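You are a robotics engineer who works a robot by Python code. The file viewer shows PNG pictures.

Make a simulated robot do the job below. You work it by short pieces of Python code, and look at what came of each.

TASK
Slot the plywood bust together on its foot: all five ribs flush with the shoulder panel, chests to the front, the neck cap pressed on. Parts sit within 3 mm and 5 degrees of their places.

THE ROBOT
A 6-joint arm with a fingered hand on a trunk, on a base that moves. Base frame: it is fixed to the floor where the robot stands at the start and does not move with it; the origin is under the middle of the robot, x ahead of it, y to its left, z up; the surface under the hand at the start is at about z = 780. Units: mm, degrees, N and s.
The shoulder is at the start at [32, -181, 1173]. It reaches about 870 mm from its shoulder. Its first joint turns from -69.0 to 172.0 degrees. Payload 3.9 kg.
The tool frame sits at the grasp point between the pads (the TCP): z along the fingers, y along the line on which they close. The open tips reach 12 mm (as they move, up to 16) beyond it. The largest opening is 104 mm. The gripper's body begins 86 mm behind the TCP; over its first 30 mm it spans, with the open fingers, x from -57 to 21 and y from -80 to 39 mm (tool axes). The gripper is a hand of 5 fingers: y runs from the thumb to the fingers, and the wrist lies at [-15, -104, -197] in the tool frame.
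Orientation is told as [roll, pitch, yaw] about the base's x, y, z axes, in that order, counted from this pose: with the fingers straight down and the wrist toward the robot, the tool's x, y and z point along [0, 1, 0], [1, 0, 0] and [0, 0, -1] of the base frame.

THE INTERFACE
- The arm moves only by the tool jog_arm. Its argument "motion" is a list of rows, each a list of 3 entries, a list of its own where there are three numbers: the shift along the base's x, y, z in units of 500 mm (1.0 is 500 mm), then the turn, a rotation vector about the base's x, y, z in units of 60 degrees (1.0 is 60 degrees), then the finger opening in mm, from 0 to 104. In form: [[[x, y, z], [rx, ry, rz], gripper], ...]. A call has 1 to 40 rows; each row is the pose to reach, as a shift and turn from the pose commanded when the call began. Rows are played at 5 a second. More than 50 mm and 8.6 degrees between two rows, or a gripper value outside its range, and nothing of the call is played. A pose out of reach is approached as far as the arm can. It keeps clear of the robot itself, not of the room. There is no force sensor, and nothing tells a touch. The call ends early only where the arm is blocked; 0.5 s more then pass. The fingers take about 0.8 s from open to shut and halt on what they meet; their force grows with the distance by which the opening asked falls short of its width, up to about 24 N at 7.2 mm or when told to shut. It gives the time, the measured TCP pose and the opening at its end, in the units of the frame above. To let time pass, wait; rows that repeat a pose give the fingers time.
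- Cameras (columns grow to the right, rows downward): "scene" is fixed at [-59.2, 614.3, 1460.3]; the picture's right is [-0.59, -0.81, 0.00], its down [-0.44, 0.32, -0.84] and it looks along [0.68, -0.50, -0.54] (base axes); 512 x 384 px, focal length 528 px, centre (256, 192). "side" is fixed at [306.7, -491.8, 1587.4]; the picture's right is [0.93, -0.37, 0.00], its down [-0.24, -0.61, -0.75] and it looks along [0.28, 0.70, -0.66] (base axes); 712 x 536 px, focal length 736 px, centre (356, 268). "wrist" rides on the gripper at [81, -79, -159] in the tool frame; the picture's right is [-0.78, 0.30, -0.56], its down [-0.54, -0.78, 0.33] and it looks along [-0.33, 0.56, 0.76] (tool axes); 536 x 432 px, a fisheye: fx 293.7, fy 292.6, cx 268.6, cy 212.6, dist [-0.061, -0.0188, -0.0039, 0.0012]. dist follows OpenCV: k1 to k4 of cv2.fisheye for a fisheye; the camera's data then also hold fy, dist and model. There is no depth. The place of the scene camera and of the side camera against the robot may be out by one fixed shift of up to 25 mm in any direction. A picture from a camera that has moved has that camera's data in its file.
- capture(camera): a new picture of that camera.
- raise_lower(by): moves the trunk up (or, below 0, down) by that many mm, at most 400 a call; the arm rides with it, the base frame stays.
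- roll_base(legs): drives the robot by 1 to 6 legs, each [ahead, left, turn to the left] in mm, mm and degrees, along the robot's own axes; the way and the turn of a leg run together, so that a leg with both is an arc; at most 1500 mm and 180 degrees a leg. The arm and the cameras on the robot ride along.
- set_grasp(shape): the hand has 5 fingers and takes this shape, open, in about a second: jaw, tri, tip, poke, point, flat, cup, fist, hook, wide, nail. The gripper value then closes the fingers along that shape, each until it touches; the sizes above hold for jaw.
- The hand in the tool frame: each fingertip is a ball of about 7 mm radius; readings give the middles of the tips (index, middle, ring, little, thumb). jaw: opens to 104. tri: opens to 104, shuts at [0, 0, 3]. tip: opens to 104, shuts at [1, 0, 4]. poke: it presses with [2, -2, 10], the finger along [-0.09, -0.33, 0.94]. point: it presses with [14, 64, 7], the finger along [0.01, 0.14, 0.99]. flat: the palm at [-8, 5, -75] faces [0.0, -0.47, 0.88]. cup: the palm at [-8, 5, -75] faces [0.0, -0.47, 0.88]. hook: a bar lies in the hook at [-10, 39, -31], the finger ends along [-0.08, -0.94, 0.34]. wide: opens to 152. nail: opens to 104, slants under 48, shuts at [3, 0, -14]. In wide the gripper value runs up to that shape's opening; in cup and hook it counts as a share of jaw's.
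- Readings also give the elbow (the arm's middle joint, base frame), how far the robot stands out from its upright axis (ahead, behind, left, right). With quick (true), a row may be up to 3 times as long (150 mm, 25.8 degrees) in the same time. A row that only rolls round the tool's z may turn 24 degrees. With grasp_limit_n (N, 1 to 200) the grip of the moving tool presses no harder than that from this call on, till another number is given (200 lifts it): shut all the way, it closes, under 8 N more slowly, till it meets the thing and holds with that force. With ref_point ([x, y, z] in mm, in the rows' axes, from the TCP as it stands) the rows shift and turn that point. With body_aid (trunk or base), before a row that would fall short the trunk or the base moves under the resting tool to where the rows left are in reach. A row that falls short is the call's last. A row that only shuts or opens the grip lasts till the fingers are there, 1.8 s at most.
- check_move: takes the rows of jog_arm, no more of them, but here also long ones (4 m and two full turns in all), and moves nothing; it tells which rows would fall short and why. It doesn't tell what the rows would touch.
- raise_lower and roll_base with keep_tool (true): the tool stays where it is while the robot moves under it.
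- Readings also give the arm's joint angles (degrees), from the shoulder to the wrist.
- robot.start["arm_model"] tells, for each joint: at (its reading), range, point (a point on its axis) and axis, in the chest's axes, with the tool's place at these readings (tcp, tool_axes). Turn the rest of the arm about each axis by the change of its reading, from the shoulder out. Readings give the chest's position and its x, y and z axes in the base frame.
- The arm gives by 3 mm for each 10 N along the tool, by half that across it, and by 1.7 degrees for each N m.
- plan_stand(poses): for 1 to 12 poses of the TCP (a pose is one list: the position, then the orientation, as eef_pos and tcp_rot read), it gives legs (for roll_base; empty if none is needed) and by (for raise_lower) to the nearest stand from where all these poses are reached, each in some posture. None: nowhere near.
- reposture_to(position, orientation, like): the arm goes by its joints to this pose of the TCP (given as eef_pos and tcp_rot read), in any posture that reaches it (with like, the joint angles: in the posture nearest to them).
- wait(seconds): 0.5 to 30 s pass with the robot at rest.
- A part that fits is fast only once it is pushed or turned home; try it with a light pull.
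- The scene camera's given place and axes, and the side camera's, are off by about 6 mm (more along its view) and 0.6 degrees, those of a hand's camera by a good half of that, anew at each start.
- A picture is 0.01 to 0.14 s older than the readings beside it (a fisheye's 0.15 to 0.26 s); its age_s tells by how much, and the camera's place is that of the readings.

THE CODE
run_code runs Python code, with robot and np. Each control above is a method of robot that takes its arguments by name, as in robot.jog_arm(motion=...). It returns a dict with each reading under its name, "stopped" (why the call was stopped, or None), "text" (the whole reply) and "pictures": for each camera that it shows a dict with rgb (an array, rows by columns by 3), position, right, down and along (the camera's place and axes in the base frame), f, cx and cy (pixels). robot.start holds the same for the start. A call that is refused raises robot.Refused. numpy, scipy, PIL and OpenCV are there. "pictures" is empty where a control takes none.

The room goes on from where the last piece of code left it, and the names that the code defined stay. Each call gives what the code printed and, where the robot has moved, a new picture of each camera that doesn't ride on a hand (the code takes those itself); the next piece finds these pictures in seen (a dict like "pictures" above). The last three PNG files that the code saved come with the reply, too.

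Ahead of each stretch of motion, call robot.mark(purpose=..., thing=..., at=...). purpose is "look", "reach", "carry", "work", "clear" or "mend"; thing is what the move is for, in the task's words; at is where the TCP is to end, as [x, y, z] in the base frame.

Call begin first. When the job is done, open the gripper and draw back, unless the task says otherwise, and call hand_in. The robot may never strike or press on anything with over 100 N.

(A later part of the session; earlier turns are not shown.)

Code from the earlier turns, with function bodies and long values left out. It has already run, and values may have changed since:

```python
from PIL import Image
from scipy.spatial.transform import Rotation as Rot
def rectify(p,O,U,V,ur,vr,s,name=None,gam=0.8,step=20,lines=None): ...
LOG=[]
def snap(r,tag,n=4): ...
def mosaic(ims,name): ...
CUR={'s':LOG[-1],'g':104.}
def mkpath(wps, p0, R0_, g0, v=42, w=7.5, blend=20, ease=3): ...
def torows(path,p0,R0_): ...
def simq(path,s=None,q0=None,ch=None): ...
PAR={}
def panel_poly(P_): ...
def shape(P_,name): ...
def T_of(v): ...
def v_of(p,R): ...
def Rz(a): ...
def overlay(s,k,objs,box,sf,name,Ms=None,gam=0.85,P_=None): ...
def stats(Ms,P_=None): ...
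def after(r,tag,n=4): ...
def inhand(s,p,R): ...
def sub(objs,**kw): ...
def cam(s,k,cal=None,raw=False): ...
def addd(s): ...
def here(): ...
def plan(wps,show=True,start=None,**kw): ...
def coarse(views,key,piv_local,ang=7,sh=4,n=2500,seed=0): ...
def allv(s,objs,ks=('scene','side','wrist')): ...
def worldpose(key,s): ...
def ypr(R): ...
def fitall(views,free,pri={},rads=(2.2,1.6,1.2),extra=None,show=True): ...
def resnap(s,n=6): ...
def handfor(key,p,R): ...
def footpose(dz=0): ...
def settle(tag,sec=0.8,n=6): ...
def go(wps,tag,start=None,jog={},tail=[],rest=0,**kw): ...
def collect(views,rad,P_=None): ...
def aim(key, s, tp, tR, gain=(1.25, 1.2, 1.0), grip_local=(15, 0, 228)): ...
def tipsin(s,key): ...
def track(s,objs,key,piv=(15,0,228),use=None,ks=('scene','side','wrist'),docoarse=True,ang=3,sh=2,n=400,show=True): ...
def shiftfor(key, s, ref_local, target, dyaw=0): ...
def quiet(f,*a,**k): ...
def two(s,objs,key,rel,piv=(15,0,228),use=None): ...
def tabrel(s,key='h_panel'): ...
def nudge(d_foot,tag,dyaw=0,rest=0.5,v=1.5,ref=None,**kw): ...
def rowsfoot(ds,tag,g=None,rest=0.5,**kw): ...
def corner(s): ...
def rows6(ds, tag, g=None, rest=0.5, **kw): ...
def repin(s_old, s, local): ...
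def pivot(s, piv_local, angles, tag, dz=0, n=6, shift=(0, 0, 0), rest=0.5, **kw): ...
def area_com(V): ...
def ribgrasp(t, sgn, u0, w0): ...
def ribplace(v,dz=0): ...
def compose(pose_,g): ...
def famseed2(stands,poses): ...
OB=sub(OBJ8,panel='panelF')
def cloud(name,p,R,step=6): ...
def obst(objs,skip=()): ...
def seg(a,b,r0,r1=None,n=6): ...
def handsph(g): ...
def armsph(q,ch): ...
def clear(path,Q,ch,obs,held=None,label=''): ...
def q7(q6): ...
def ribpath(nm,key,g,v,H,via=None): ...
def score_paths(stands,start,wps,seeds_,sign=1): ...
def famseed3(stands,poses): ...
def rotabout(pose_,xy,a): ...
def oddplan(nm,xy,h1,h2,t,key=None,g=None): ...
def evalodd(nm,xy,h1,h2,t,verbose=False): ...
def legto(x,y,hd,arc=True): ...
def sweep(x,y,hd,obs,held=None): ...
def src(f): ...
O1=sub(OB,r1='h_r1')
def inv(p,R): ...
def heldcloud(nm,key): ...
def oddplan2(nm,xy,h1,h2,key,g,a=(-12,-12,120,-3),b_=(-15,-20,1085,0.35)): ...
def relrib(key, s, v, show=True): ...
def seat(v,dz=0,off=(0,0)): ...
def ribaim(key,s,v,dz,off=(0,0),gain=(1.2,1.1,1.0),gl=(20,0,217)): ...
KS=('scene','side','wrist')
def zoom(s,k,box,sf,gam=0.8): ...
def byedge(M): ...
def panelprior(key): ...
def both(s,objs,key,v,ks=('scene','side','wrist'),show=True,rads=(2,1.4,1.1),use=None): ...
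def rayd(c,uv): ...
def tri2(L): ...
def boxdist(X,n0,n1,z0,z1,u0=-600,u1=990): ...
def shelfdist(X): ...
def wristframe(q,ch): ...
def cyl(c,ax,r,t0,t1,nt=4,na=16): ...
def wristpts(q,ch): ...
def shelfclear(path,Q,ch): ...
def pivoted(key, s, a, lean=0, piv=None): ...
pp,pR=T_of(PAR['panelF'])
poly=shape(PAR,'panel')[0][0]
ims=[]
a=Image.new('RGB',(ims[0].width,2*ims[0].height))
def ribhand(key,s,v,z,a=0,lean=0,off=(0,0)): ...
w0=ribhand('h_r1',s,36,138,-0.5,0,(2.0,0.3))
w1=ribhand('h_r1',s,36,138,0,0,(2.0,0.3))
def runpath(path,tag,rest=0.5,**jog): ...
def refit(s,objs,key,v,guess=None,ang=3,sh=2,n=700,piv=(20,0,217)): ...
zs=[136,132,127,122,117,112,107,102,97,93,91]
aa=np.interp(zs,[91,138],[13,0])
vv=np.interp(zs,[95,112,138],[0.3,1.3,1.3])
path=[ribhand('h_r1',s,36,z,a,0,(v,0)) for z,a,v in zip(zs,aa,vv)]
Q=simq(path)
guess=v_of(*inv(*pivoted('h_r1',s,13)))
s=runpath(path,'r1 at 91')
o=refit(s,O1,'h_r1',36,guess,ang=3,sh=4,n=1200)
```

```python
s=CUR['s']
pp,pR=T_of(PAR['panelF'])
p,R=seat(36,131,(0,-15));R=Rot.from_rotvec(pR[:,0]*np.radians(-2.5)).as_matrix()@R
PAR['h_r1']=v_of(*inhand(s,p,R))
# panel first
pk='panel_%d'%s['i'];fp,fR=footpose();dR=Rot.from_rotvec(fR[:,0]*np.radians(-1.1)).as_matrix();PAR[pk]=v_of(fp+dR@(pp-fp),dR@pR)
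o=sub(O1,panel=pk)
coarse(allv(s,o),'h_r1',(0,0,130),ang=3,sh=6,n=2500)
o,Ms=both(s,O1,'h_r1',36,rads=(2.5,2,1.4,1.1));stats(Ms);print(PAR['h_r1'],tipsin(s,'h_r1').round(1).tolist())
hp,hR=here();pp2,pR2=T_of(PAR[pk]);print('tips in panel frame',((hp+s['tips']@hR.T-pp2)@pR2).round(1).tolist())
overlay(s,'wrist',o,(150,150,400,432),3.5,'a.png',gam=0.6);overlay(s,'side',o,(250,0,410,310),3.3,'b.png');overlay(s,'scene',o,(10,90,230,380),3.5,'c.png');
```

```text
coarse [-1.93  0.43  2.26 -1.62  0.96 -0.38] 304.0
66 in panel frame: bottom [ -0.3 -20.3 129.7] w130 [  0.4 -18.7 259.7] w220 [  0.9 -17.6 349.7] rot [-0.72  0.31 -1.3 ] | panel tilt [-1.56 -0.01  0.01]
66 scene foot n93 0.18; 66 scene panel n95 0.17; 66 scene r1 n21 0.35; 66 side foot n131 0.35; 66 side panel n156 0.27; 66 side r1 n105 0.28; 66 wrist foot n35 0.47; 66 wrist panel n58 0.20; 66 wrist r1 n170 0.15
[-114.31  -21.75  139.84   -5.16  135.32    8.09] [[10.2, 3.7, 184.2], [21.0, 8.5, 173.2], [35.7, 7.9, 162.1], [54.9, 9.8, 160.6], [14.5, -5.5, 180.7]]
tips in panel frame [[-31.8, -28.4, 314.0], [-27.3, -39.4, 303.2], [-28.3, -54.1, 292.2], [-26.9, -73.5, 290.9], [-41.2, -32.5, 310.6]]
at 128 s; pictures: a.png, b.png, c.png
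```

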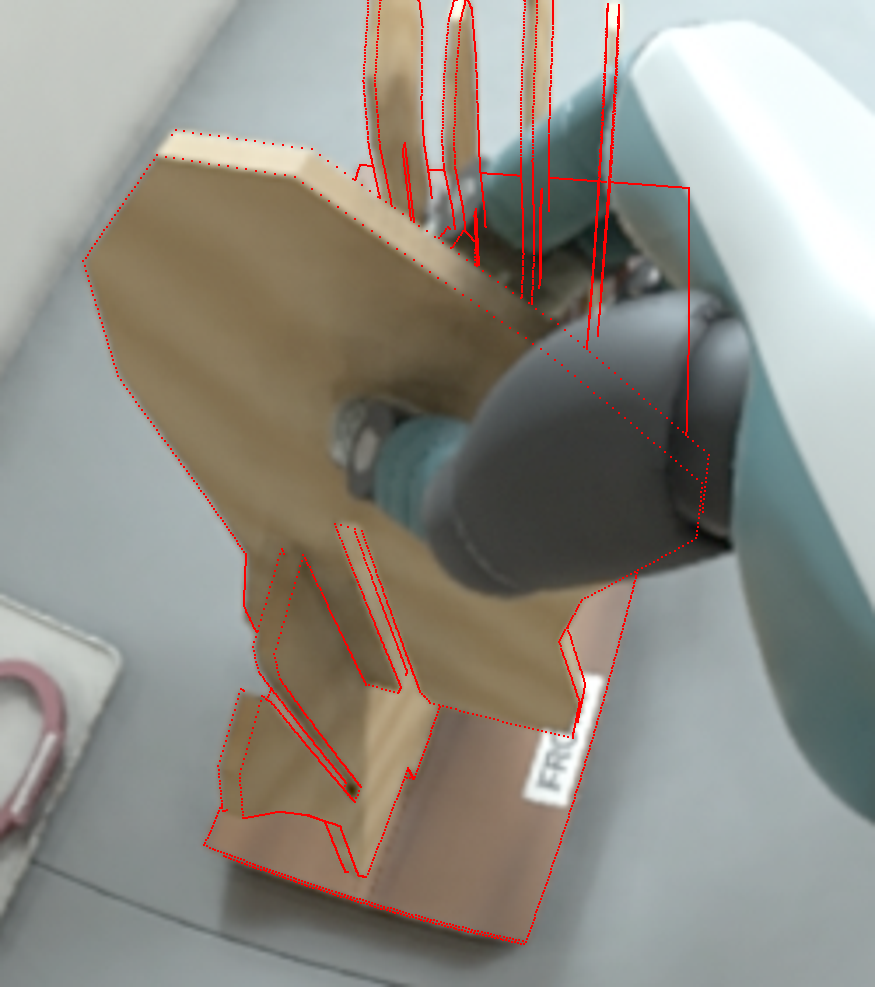

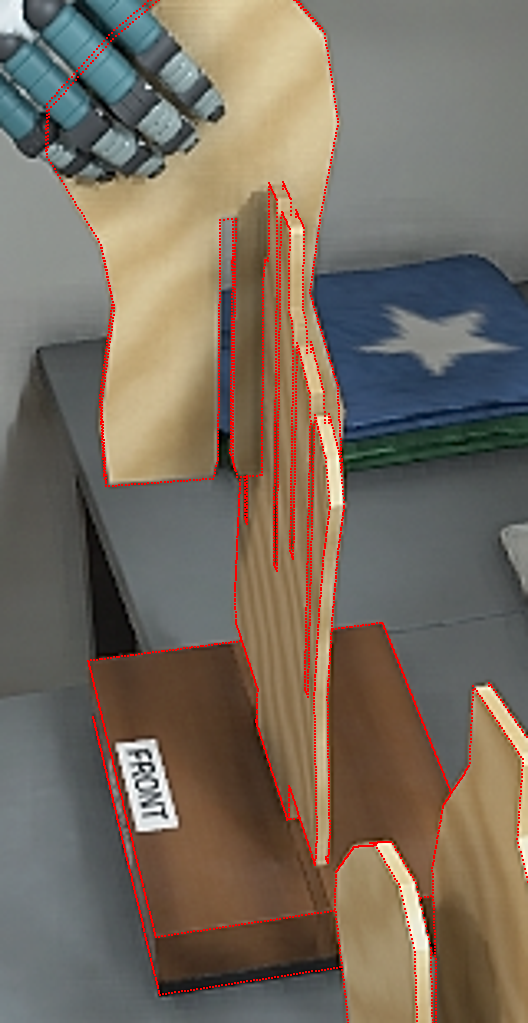

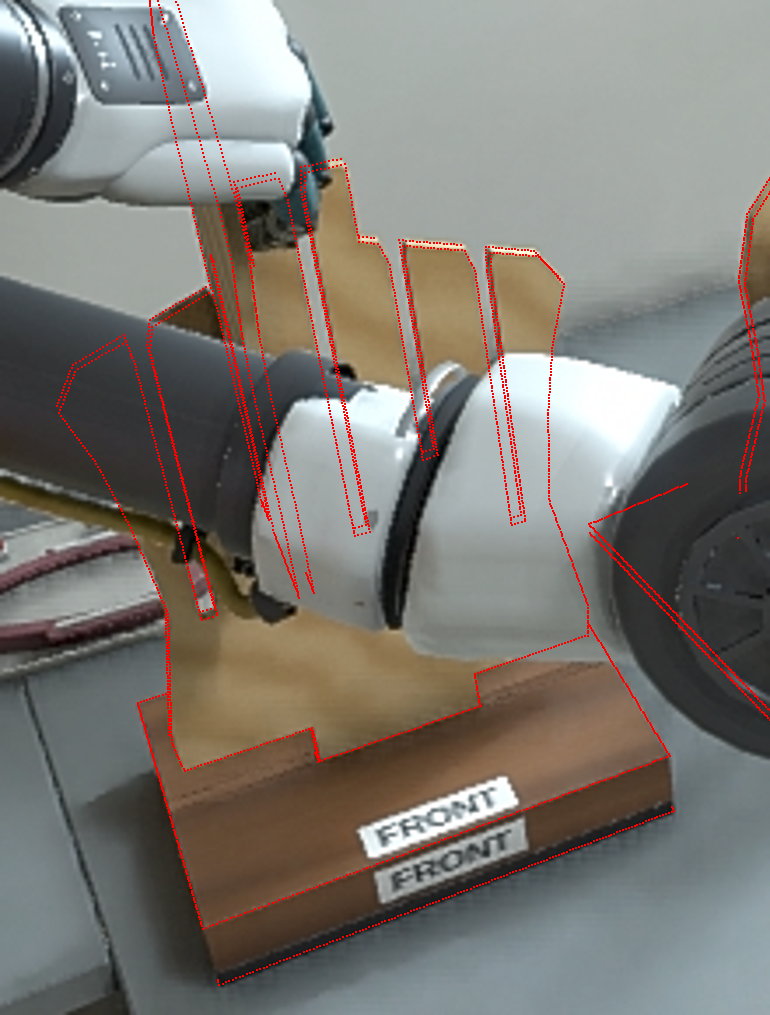

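```python
print(s['tips'].tolist())
def seatP(pk,v,z,off=(0,0),tilt=0):
    pp,pR=T_of(PAR[pk]);return pp+pR@[-v+off[0],off[1],z],pR@Rot.from_euler('x',tilt,degrees=True).as_matrix()@Rz(-90)
robot.mark(purpose='mend',thing='left inner rib',at=[600,410,1175])
hp,hR=here();g=inv(*T_of(PAR['h_r1']))
t1=compose(seatP('panel_66',36,156,(0,-3.5),0.6),g)
wps=[(hp+[0,0,7],hR,0),t1+(0,)]
path=mkpath(wps,hp,hR,0,v=7,w=1,blend=4,ease=2);Q=simq(path);print(len(path),Q[-1].round(),shelfclear(path,Q,s['ch']).min(0))
s=runpath(path,'lifted to 156',rest=0.6)
PAR['panel_%d'%s['i']]=PAR['panel_66'].copy()
O1=sub(OB,r1='h_r1',panel='panel_%d'%s['i'])
o=refit(s,O1,'h_r1',36,None,ang=4,sh=3,n=1500,piv=(14,0,181))
mosaic([overlay(s,'wrist',o,(150,150,400,432),2.5,None,gam=0.6),overlay(s,'side',o,(260,0,390,200),3.5,None)],'a.png')
```

```text
[[5.7, 5.4, 2.3], [-10.1, 8.5, 2.9], [-28.2, 6.1, 0.5], [-43.2, 7.3, -11.8], [1.2, -4.3, 1.1]]
6 [  57.  -14.   47.  -70. -106.  134.    1.] [ 16.96 132.11]
lifted to 156 67 t 129.8 stopped None | hand [ 606.84  427.75 1173.93] [ 43.05  -7.63 -96.25] | read [ 607.4  430.4 1174.6] [ 43.1  -7.5 -96.4] gap 4.7 q [  56.1  -14.5   48.6  -71.1 -106.3  132.9] base [-48.8, 313.3, 33.1] chest z 1344.0
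67 in panel frame: bottom [  0.4  -8.7 151.5] w130 [  0.3  -6.2 281.5] w220 [  0.2  -4.4 371.5] rot [-1.12 -0.05  0.61] | panel tilt [-1.57 -0.03  0.01]
in hand [-118.23  -22.63  136.8    -4.73  133.93    8.29] tips [[9.9, 4.2, 184.7], [21.7, 8.6, 172.8], [34.8, 8.3, 162.0], [54.0, 10.1, 160.0], [15.1, -4.8, 180.5]]
at 130 s; pictures: scene, side, a.png
```

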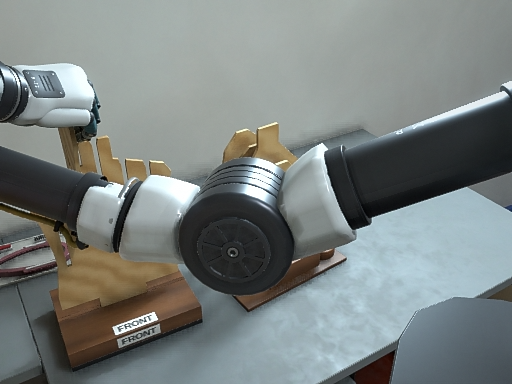

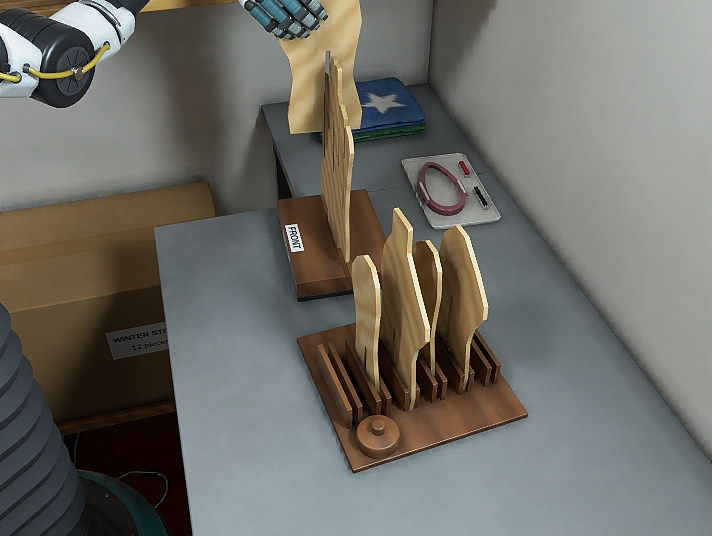

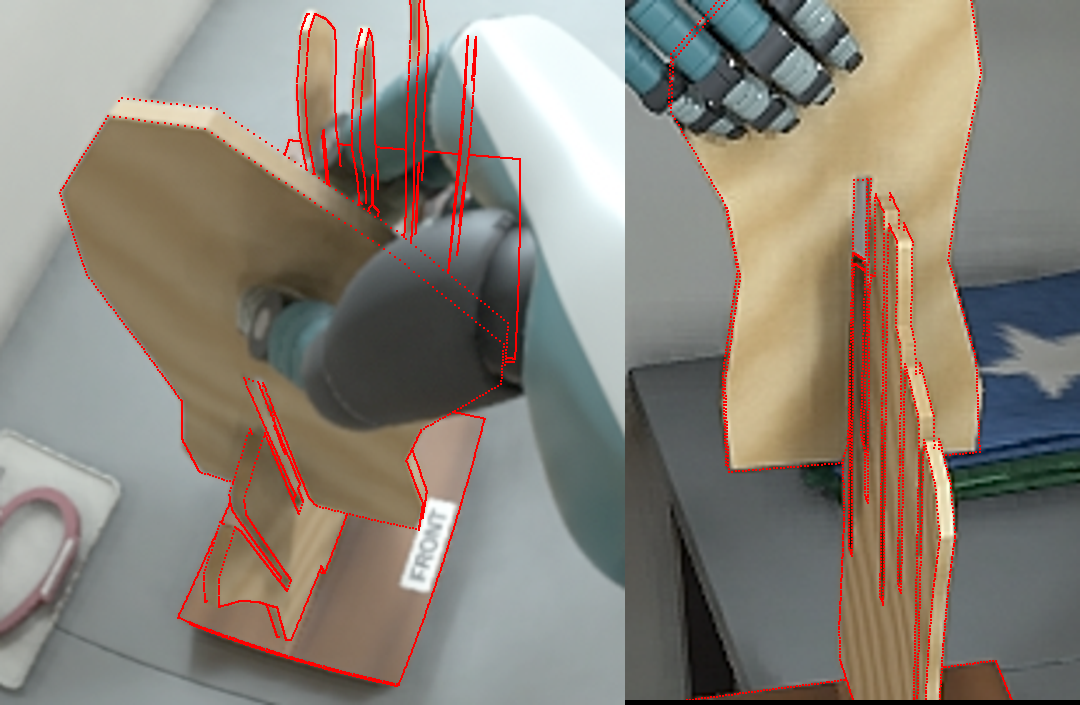

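```python
pk='panel_67';g=inv(*T_of(PAR['h_r1']))
def ph(z,v,u,tilt=0.7): return compose(seatP(pk,36,z,(v,u),tilt),g)+(0,)
hp,hR=here();a=ph(157,0.3,-1.5)
path=mkpath([a],hp,hR,0,v=3.5,w=0.8,ease=1)+[ph(157,2,-1.2),ph(157,3,-0.4),ph(157,3.5,0.4),ph(157,4,1.2),ph(157,4.5,2.0),ph(157,5,2.0,0.4)]
s=runpath(path,'click',rest=0.6)
PAR['panel_%d'%s['i']]=PAR[pk].copy()
O1=sub(OB,r1='h_r1',panel='panel_%d'%s['i'])
o=refit(s,O1,'h_r1',36,None,ang=4,sh=3,n=1500,piv=(14,0,181))
mosaic([overlay(s,'wrist',o,(150,150,400,432),2.5,None,gam=0.6),overlay(s,'side',o,(260,0,390,200),3.5,None)],'a.png')
```

```text
click 68 t 132.5 stopped None | hand [ 612.35  424.38 1181.49] [ 45.04  -7.44 -97.05] | read [ 612.5  426.  1179.9] [ 45.1  -7.4 -97.1] gap 6.5 q [  56.1  -13.9   48.6  -71.8 -105.5  134. ] base [-48.7, 313.3, 33.1] chest z 1344.0
68 in panel frame: bottom [  0.9  -0.1 157.9] w130 [  3.3   0.4 287.9] w220 [  4.9   0.8 377.8] rot [-0.21  1.04  0.54] | panel tilt [-1.57 -0.03 -0.06]
in hand [-120.01  -25.61  134.41   -4.66  132.9     9.57] tips [[10.2, 4.1, 184.7], [21.8, 8.6, 172.6], [34.7, 8.4, 161.5], [53.9, 10.1, 159.2], [15.1, -5.7, 180.1]]
at 133 s; pictures: scene, side, a.png
```

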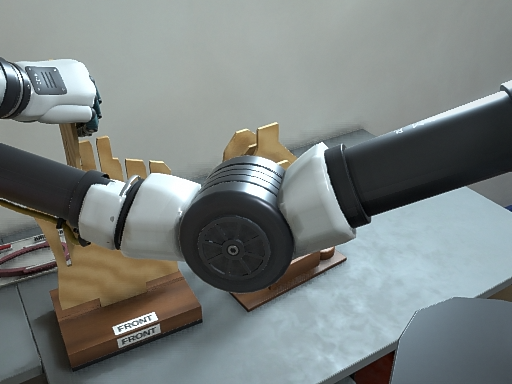

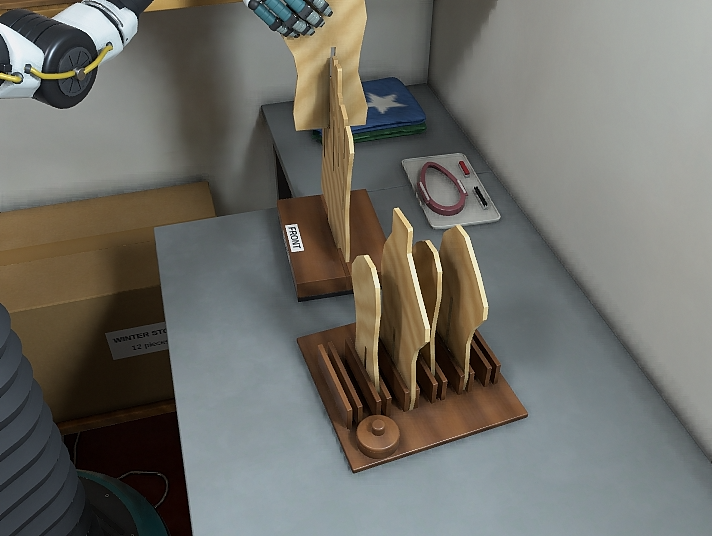

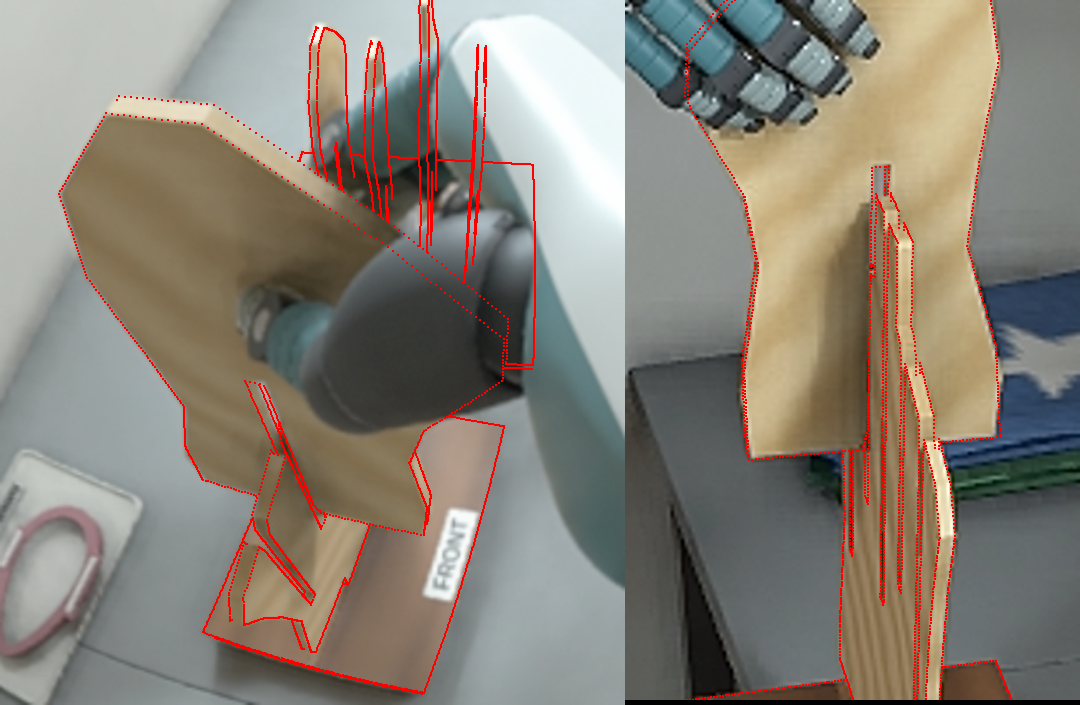

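```python
pk='panel_68';g=inv(*T_of(PAR['h_r167']))
# keep the lean the rib had when hanging free; pitch from the newest fit
PAR['tmp']=PAR['h_r1'].copy();g68=inv(*T_of(PAR['h_r1']))
hp,hR=here();pp,pR=T_of(PAR[pk]);c0=pp+pR@[-33,0,240]
def mv(dv,du,dz,rot): 
    dR=Rot.from_rotvec(pR[:,0]*np.radians(rot)).as_matrix();return c0+dR@(hp-c0)+pR@[dv,du,dz],dR@hR,0
path=[mv(0.5,-0.2,0,0.5),mv(2,-0.4,0,0.8),mv(5,-0.5,0,0.7),mv(9,-0.6,0,0.5),mv(13,-0.6,-0.5,0.4),mv(16.5,-0.6,-1.5,0.4),mv(18,-0.6,-2.5,0.4)]
s=runpath(path,'over neck',rest=0.6)
PAR['panel_%d'%s['i']]=PAR[pk].copy()
O1=sub(OB,r1='h_r1',panel='panel_%d'%s['i'])
o=refit(s,O1,'h_r1',13.4,None,ang=4,sh=3,n=1500,piv=(14,0,181))
mosaic([overlay(s,'wrist',o,(150,150,400,432),2.5,None,gam=0.6),overlay(s,'side',o,(260,0,390,200),3.5,None)],'a.png')
```

```text
over neck 69 t 135.1 stopped None | hand [ 608.28  404.53 1177.68] [ 45.13  -7.61 -97.52] | read [ 607.4  408.4 1177.3] [ 45.1  -7.6 -97.6] gap 6.5 q [  52.9  -13.1   54.4  -72.8 -105.6  131.2] base [-48.7, 313.3, 33.1] chest z 1344.0
69 in panel frame: bottom [ -1.4   0.3 154.9] w130 [  0.4  -0.6 284.9] w220 [  1.7  -1.2 374.9] rot [ 0.4   0.79 -0.08] | panel tilt [-1.58 -0.04 -0.02]
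in hand [-118.95  -25.32  135.35   -4.78  133.34    9.45] tips [[10.1, 4.1, 184.6], [21.8, 8.6, 172.6], [34.8, 8.4, 161.6], [54.0, 10.1, 159.5], [15.2, -5.7, 180.1]]
at 135 s; pictures: scene, side, a.png
```

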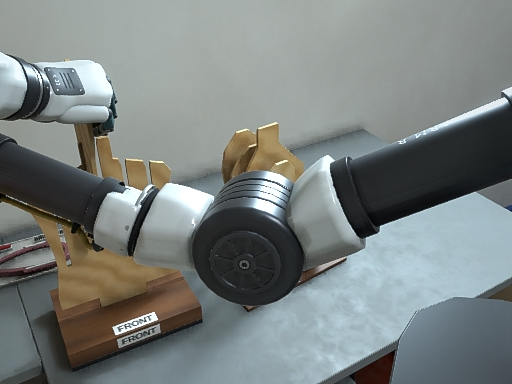

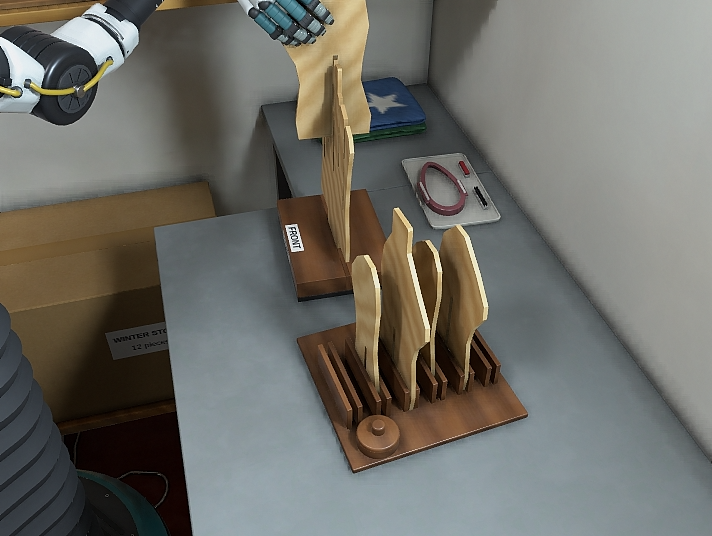

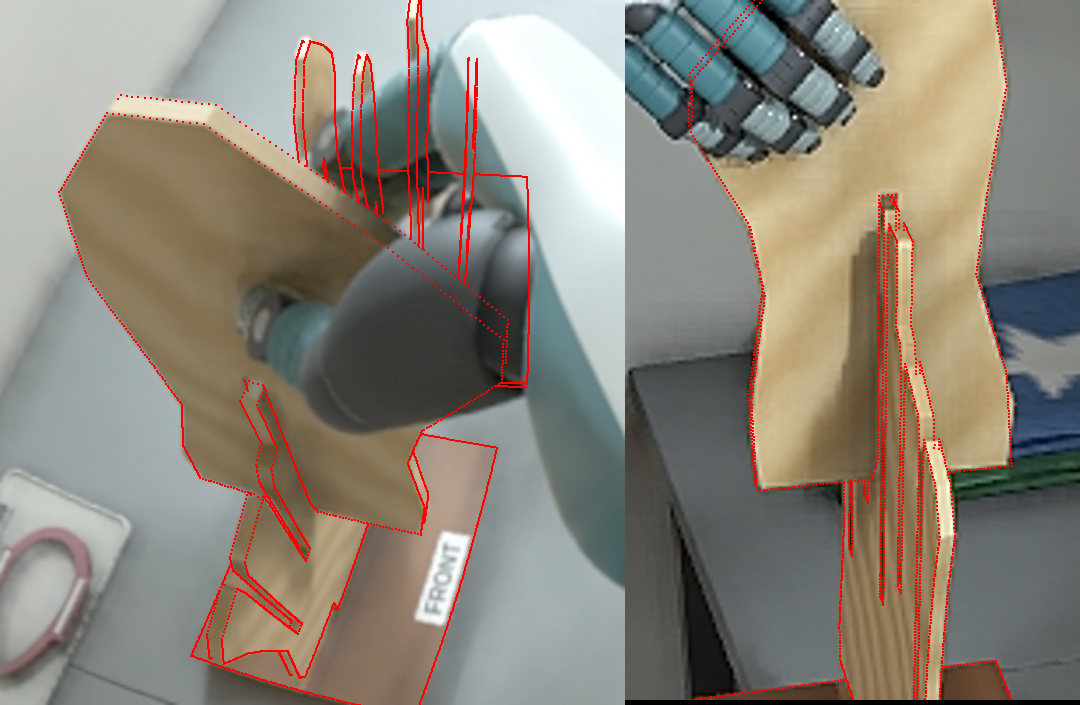

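```python
hp,hR=here();pp,pR=T_of(PAR['panel_69'])
P=lambda dv,dz,g_:(hp+pR@[dv,0,dz],hR,g_)
s=runpath([P(-0.7,-3,0),P(-1.3,-5.6,0),P(-1.3,-5.6,0),P(-1.3,-5.6,6),P(-1.3,-5.6,11),P(-1.3,-5.6,20)],'hung',rest=0.8)
print(s['tips'].tolist())
PAR['panel_%d'%s['i']]=PAR['panel_69'].copy()
O1=sub(OB,r1='h_r1',panel='panel_%d'%s['i'])
o=refit(s,O1,'h_r1',13.4,None,ang=4,sh=3,n=1500,piv=(0,0,130))
mosaic([overlay(s,'wrist',o,(150,150,400,432),2.5,None,gam=0.6),overlay(s,'side',o,(260,0,390,200),3.5,None)],'a.png')
```

```text
hung 70 t 137.9 stopped None | hand [ 608.65  407.78 1171.81] [ 45.12  -7.64 -97.51] | read [ 607.1  409.8 1171.2] [ 45.1  -7.6 -97.6] gap 19.3 q [  52.7  -13.2   53.7  -72.6 -105.3  132.1] base [-48.7, 313.3, 33.1] chest z 1344.0
[[5.4, 16.9, 4.5], [-10.9, 16.9, 3.8], [-27.9, 18.0, -1.2], [-43.2, 19.7, -11.8], [-0.1, -17.5, 3.0]]
70 in panel frame: bottom [ -1.2   0.8 149.7] w130 [ -1.7  -0.6 279.6] w220 [ -2.   -1.6 369.6] rot [ 0.62 -0.23  0.8 ] | panel tilt [-1.55 -0.02 -0.03]
in hand [-118.49  -23.15  135.31   -3.31  133.7     8.73] tips [[8.4, 16.7, 183.6], [20.2, 18.0, 172.5], [35.6, 20.2, 163.9], [53.9, 22.2, 160.5], [13.1, -17.1, 176.3]]
at 138 s; pictures: scene, side, a.png
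```

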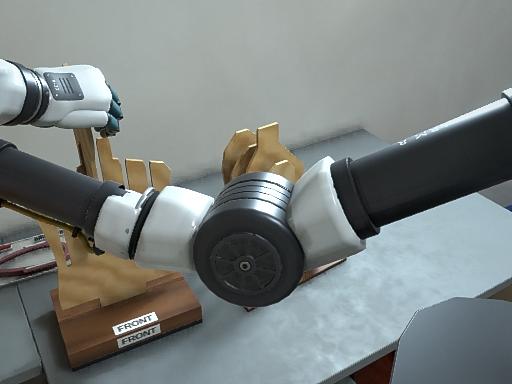

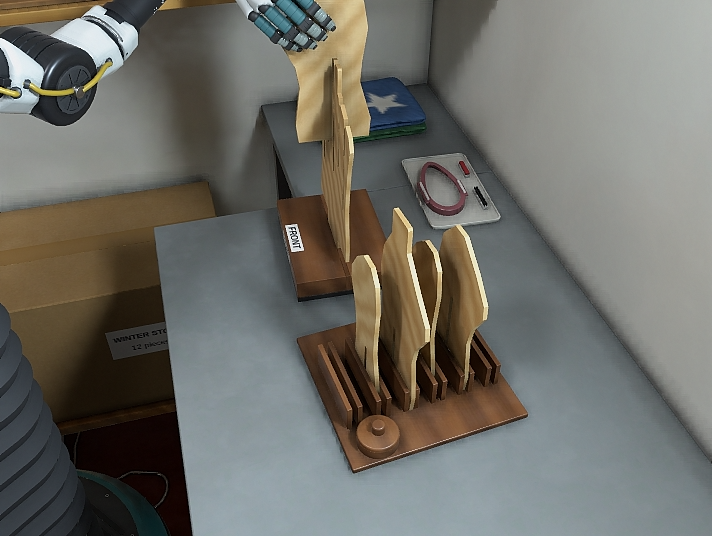

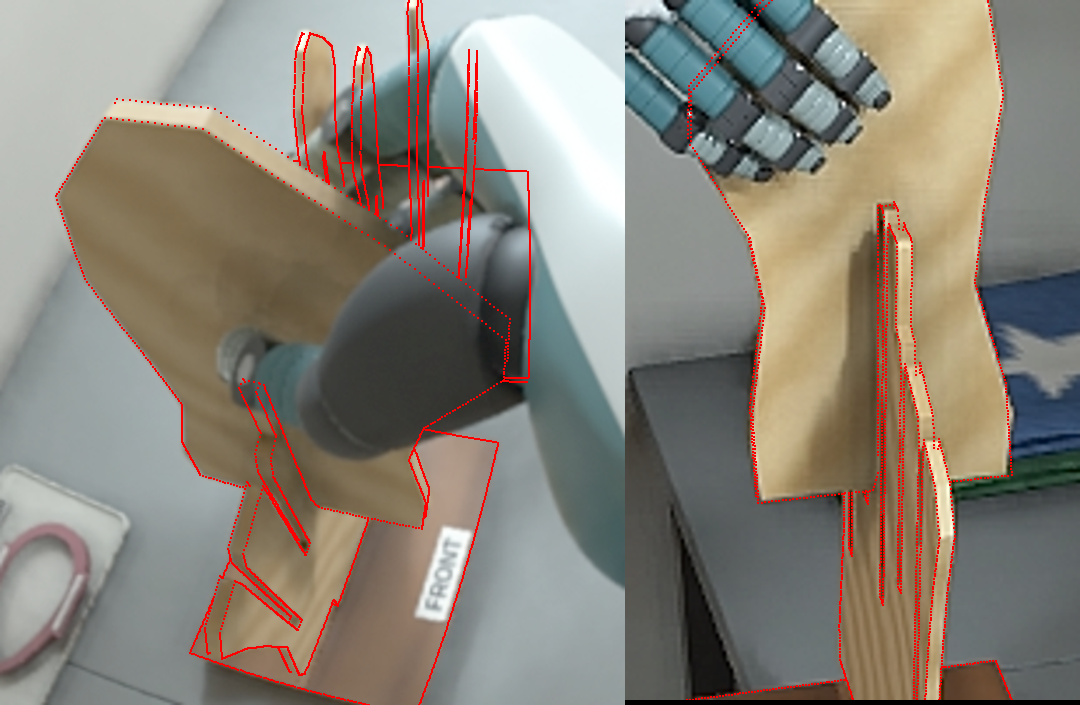

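```python
PAR['r1hang']=v_of(*worldpose('h_r1',s))
def turned(g,a,lean,th):
    dR=(Rot.from_euler('x',-lean,degrees=True)*Rot.from_euler('y',-a,degrees=True)).as_matrix();th=np.array(th,float);return th+dR@(g[0]-th),dR@g[1]
TIP0=np.array([[6,8,3.7],[-10,8.7,4],[-28,7,1.4],[-43,7.3,-11.8],[1.5,-7.5,1.8]])
obsb=obst(sub(OB,r1='h_r1'))
for t in (24,28,32):
    g=ribgrasp(t,1,22,221);th=(g[0]+g[1]@TIP0[4])*[1,0,1]
    P_=[compose(T_of(PAR['r1hang']),g)+(0,),compose(seat(33,153),g)+(0,),compose(seat(34,120),g)+(0,),compose(seat(36,95),g)+(0,)]
    for z in (70,45,20,0): f=min(1,(95-z)/80);P_.append(compose(seat(36,z),turned(g,f*(t-19),f*9,th))+(0,))
    Q=simq(P_);print(t,Q[:,6].all(),'j6',Q[:,4].round(),Q[0,:6].round(),Q[-1,:6].round(),'low',shelfclear(P_,Q,s['ch'])[:,0].round(),'up',shelfclear(P_,Q,s['ch'])[:,1].min().round());clear(P_,Q,s['ch'],obsb)
    print((g[0]+TIP0@g[1].T).round(1).tolist())
```

```text
24 False j6 [-115. -115. -115. -115. -114. -113. -111. -109.] [  68.  -10.   42.  -57. -115.  118.] [  57.  -10.   41.  -44. -109.  132.] low [43. 26. 26. 26. 33. 33. 24. 12.] up 74.0
 {'hand-panel': (4.8, 7)}
[[14.6, 6.8, 221.0], [29.0, 9.1, 214.4], [46.6, 8.9, 209.3], [65.6, 9.5, 215.3], [20.3, -8.3, 219.1]]
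28 False j6 [-115. -115. -115. -114. -113. -112. -111. -109.] [  66.  -11.   45.  -60. -115.  119.] [  57.  -10.   41.  -44. -109.  132.] low [43. 26. 27. 26. 33. 30. 24. 12.] up 77.0
 {'hand-panel': (4.6, 7)}
[[14.6, 6.8, 221.5], [28.5, 9.1, 213.9], [45.7, 8.9, 207.6], [65.1, 9.5, 212.3], [20.2, -8.3, 219.2]]
32 False j6 [-115. -115. -114. -112. -112. -112. -111. -109.] [  63.  -11.   48.  -63. -115.  120.] [  57.  -10.   41.  -44. -109.  132.] low [44. 26. 27. 27. 33. 27. 23. 12.] up 81.0
 {'hand-panel': (4.5, 7)}
[[14.7, 6.8, 222.0], [28.0, 9.1, 213.5], [44.7, 8.9, 206.0], [64.4, 9.5, 209.3], [20.0, -8.3, 219.3]]
at 138 s; pictures: none, as the robot has not moved
```

```python
t=38;g=ribgrasp(t,1,23.5,221.5);th=(g[0]+g[1]@TIP0[4])*[1,0,1]
P_=[compose(T_of(PAR['r1hang']),g)+(0,),compose(seat(33,153),g)+(0,),compose(seat(34,120),g)+(0,),compose(seat(36,95),g)+(0,)]
for z in (70,45,20,0): f=min(1,(95-z)/80);P_.append(compose(seat(36,z),turned(g,f*(t-19),f*9,th))+(0,))
Q=simq(P_);print(t,Q[:,6].all(),'j6',Q[:,4].round(),'low',shelfclear(P_,Q,s['ch'])[:,0].round())
gp,gR=P_[0][:2];hp,hR=here()
path=mkpath([(gp,gR,17)],hp,hR,20,v=14,w=2.5,ease=2);Q=simq(path);clear(path,Q,s['ch'],obst(sub(OB,r1='r1hang',panel='panel_70')));print(Q[:,6].all(),Q[-1].round())
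if Q[:,6].all():
    robot.mark(purpose='mend',thing='left inner rib',at=gp.round().tolist())
    s=runpath(path,'regrip pose',rest=0.4)
    PAR['panel_%d'%s['i']]=PAR['panel_70'].copy();O1=sub(OB,r1='h_r1',panel='panel_%d'%s['i'])
    o=refit(s,O1,'h_r1',13.4,v_of(*inhand(s,*T_of(PAR['r1hang']))),ang=2,sh=2,n=500,piv=(0,0,130))
    mosaic([overlay(s,'wrist',o,(150,150,400,432),2.5,None,gam=0.6),overlay(s,'side',o,(260,0,390,200),3.5,None)],'a.png')
```

```text
38 True j6 [-112. -112. -111. -109. -110. -111. -111. -109.] low [45. 27. 28. 28. 25. 23. 23. 13.]
 {'hand-r1': (3.5, 4), 'hand-panel': (43.5, 0)}
True [  60.  -12.   53.  -68. -112.  122.    1.]
Traceback (most recent call last):
  File "code117", line 10, in <module>
    s=runpath(path,'regrip pose',rest=0.4)
  File "code109", line 14, in runpath
    if rest: r=robot.wait(seconds=rest)
               ~~~~~~~~~~^^^^^^^^^^^^^^
Refused: 0.4 is not a number from 0.5 to 30
at 140 s; pictures: scene, side
```

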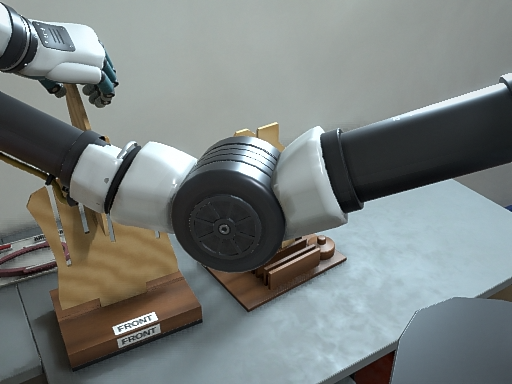

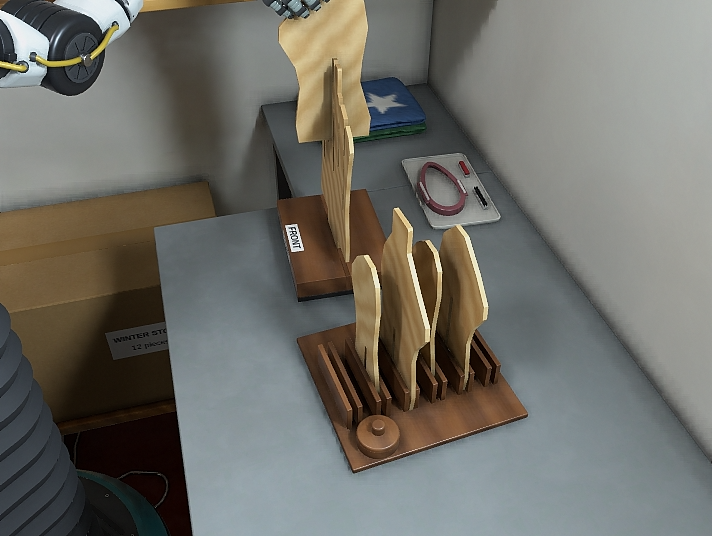

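```python
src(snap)
r=robot.capture(camera='wrist');print(list(r.keys()))
if 'eef_pos' in r:
    s=after(r,'regrip pose',5);addd(s)
    PAR['panel_%d'%s['i']]=PAR['panel_70'].copy();O1=sub(OB,r1='h_r1',panel='panel_%d'%s['i'])
    o=refit(s,O1,'h_r1',13.4,v_of(*inhand(s,*T_of(PAR['r1hang']))),ang=2,sh=2,n=500,piv=(0,0,130))
    mosaic([overlay(s,'wrist',o,(150,150,400,432),2.5,None,gam=0.6),overlay(s,'side',o,(260,0,390,200),3.5,None)],'a.png')
```

```text
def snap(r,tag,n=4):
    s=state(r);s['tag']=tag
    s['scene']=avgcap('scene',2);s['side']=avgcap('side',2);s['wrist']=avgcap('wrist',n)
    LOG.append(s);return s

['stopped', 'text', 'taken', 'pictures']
at 140 s; pictures: none, as the robot has not moved
```

```python
CUR['g']=17
s=settle('regrip pose',0.5)
PAR['panel_%d'%s['i']]=PAR['panel_70'].copy();O1=sub(OB,r1='h_r1',panel='panel_%d'%s['i'])
o=refit(s,O1,'h_r1',13.4,v_of(*inhand(s,*T_of(PAR['r1hang']))),ang=2,sh=2,n=500,piv=(0,0,130))
mosaic([overlay(s,'wrist',o,(150,150,400,432),2.5,None,gam=0.6),overlay(s,'side',o,(260,0,390,200),3.5,None)],'a.png')
print(gp,here()[0])
```

```text
regrip pose 71 t 140.2 stopped None | hand [ 602.72  409.19 1211.36] [ 36.99  -7.14 -95.39] | read [ 600.7  411.4 1213.9] [ 37.   -7.2 -95.7] gap 17.1 q [  59.3  -12.7   53.4  -68.3 -111.8  122.1] base [-48.7, 313.3, 33.1] chest z 1344.0
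71 in panel frame: bottom [ -1.1   0.8 150. ] w130 [ -1.7  -0.7 280. ] w220 [ -2.1  -1.7 370. ] rot [ 0.63 -0.25  0.72] | panel tilt [-1.56 -0.02  0.01]
in hand [-116.89  -25.27  186.85   -5.11  141.74    7.85] tips [[14.9, 15.2, 223.1], [28.2, 16.4, 212.5], [44.3, 18.9, 205.9], [63.2, 21.3, 206.5], [20.8, -16.9, 215.9]]
[ 600.98  410.03 1212.95] [ 601.73  409.87 1212.56]
at 140 s; pictures: scene, side, a.png
```

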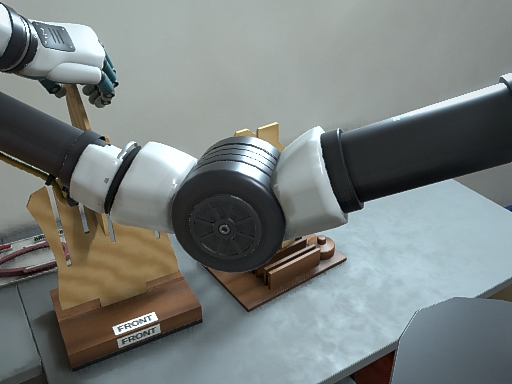

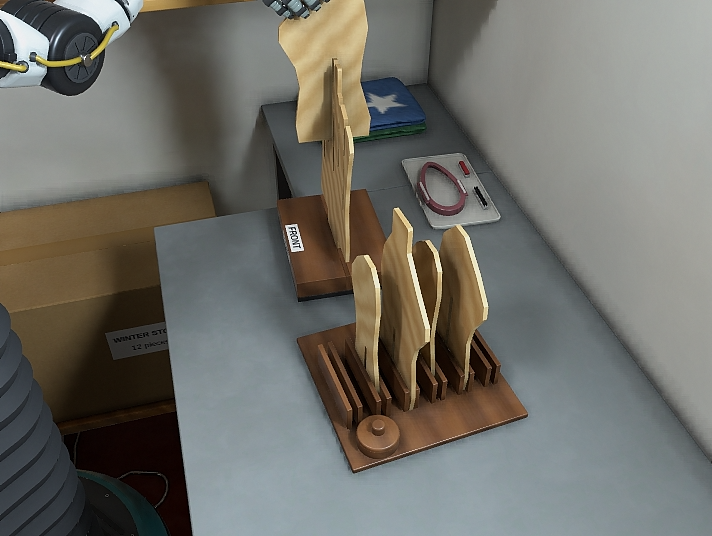

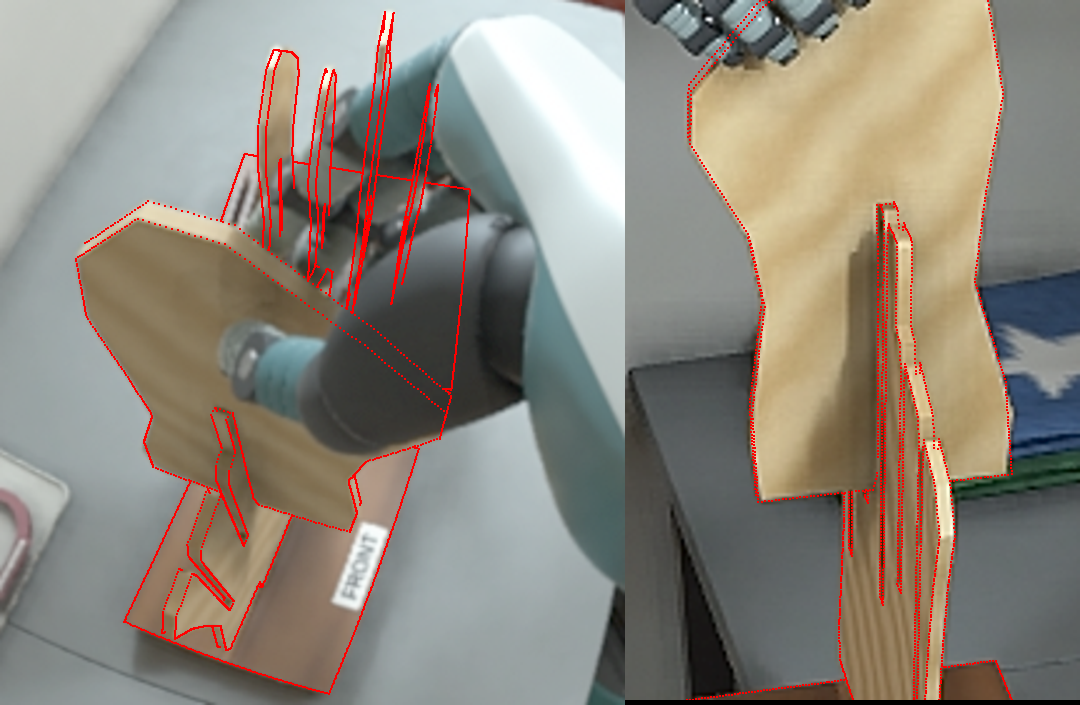

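```python
hp,hR=here();pp,pR=T_of(PAR['panel_71'])
robot.mark(purpose='carry',thing='left inner rib',at=[594,430,1062])
P=lambda dv,dz,g_=0,du=0:(hp+pR@[dv,du,dz],hR,g_)
# now at v=15.1 (left of centre); goal 31 (5 mm right of the slot)
path=[P(0,0,0),P(0,2),P(-1,4,0,0.5),P(-5,4.5,0,0.7),P(-10,4,0,0.7),P(-14,0,0,0.7),P(-15.5,-6,0,0.7),P(-16,-13,0,0.7),P(-16,-19,0,0.7),P(-16.5,-24,0,0.7),P(-17,-28,0,0.7),P(-17.5,-30.5,0,0.7)]
Q=simq(path);print(Q[:,6].all(),Q[:,4].min(),shelfclear(path,Q,s['ch']).min(0))
s=runpath(path,'r1 at 120',rest=0.5)
PAR['panel_%d'%s['i']]=PAR['panel_71'].copy();O1=sub(OB,r1='h_r1',panel='panel_%d'%s['i'])
o=refit(s,O1,'h_r1',36,None,ang=3,sh=3,n=1000)
mosaic([overlay(s,'wrist',o,(150,150,400,432),2.5,None,gam=0.6),overlay(s,'side',o,(260,0,390,200),3.5,None)],'a.png')
```

```text
True -111.70742599909178 [31.79 87.96]
r1 at 120 72 t 144.1 stopped None | hand [ 604.72  426.68 1181.28] [ 37.05  -7.2  -95.54] | read [ 604.1  427.8 1181.7] [ 37.   -7.2 -95.7] gap 1.0 q [  58.9  -13.7   47.8  -66.9 -110.   128.2] base [-48.7, 313.3, 33.1] chest z 1344.0
72 in panel frame: bottom [ -1.3   0.2 118.7] w130 [  2.5   0.1 248.6] w220 [  5.1  -0.  338.6] rot [-0.02  1.67 -5.73] | panel tilt [-1.35 -0.03 -0.03]
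in hand [-118.34  -30.88  185.51  -13.76  140.47    7.42] tips [[15.1, 8.1, 222.3], [28.0, 9.2, 213.4], [43.2, 8.7, 204.1], [62.7, 12.1, 204.7], [20.2, -7.9, 217.6]]
at 144 s; pictures: scene, side, a.png
```

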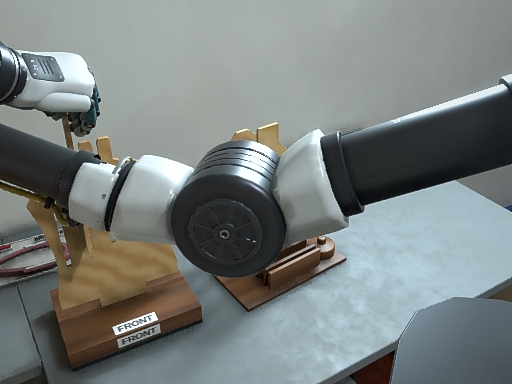

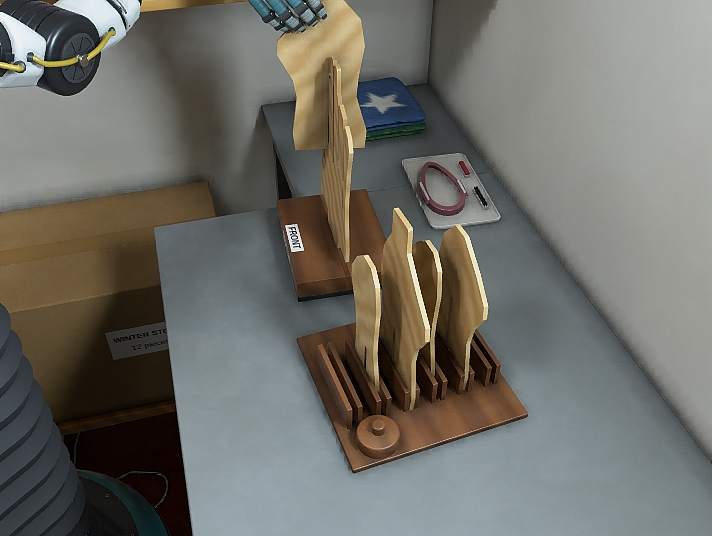

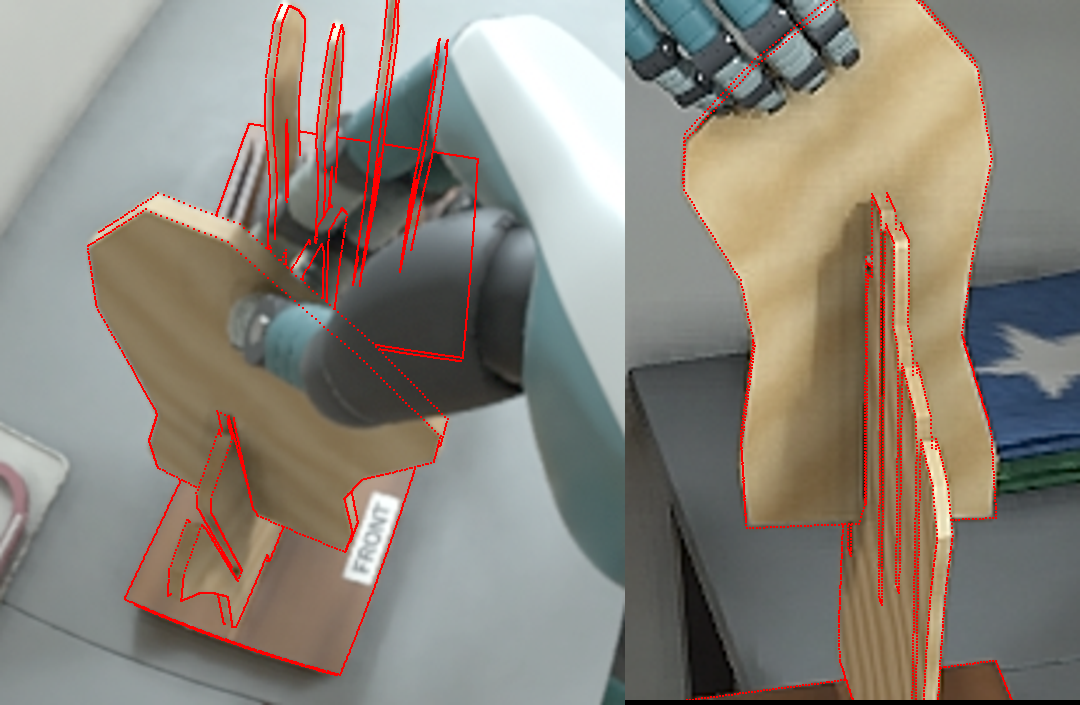

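```python
pk='panel_72'
a=aim('h_r1',s,*seatP(pk,36,116,(1.2,0)),gain=(1.0,1.0,1.15),grip_local=(21,0,218))
hp,hR=here();path=mkpath([a+(0,)],hp,hR,0,v=4,w=2.5,ease=1);Q=simq(path);print(len(path),Q[-1].round(),shelfclear(path,Q,s['ch']).min(0))
s=runpath(path,'r1 squared',rest=0.5)
PAR['panel_%d'%s['i']]=PAR[pk].copy();O1=sub(OB,r1='h_r1',panel='panel_%d'%s['i'])
o=refit(s,O1,'h_r1',36,None,ang=3,sh=2,n=800)
print(s['tips'].tolist())
mosaic([overlay(s,'wrist',o,(150,150,400,432),2.5,None,gam=0.6),overlay(s,'side',o,(260,0,390,200),3.5,None)],'a.png')
```

```text
3 [  55.  -14.   54.  -69. -105.  121.    1.] [ 34.8  122.63]
r1 squared 73 t 145.6 stopped None | hand [ 606.14  428.04 1179.73] [ 37.07  -8.67 -89.21] | read [ 605.2  429.3 1179.8] [ 37.1  -8.6 -89.3] gap 0.6 q [  55.1  -14.3   54.2  -69.1 -105.7  121.3] base [-48.7, 313.3, 33.1] chest z 1344.0
73 in panel frame: bottom [ -0.2  -3.2 116. ] w130 [  0.   -1.7 246. ] w220 [  0.2  -0.7 336. ] rot [-0.65  0.09  1.15] | panel tilt [-1.59  0.15  0.03]
in hand [-121.7   -32.31  183.25  -13.    139.52    7.98] tips [[15.0, 8.0, 222.6], [26.6, 8.8, 212.9], [42.8, 8.4, 204.0], [62.3, 11.6, 204.1], [21.5, -7.8, 217.3]]
[[4.5, 9.1, 3.8], [-10.5, 6.8, 3.8], [-28.2, 3.0, 0.2], [-43.5, 3.7, -12.4], [-0.6, -8.1, 3.0]]
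at 146 s; pictures: scene, side, a.png
```

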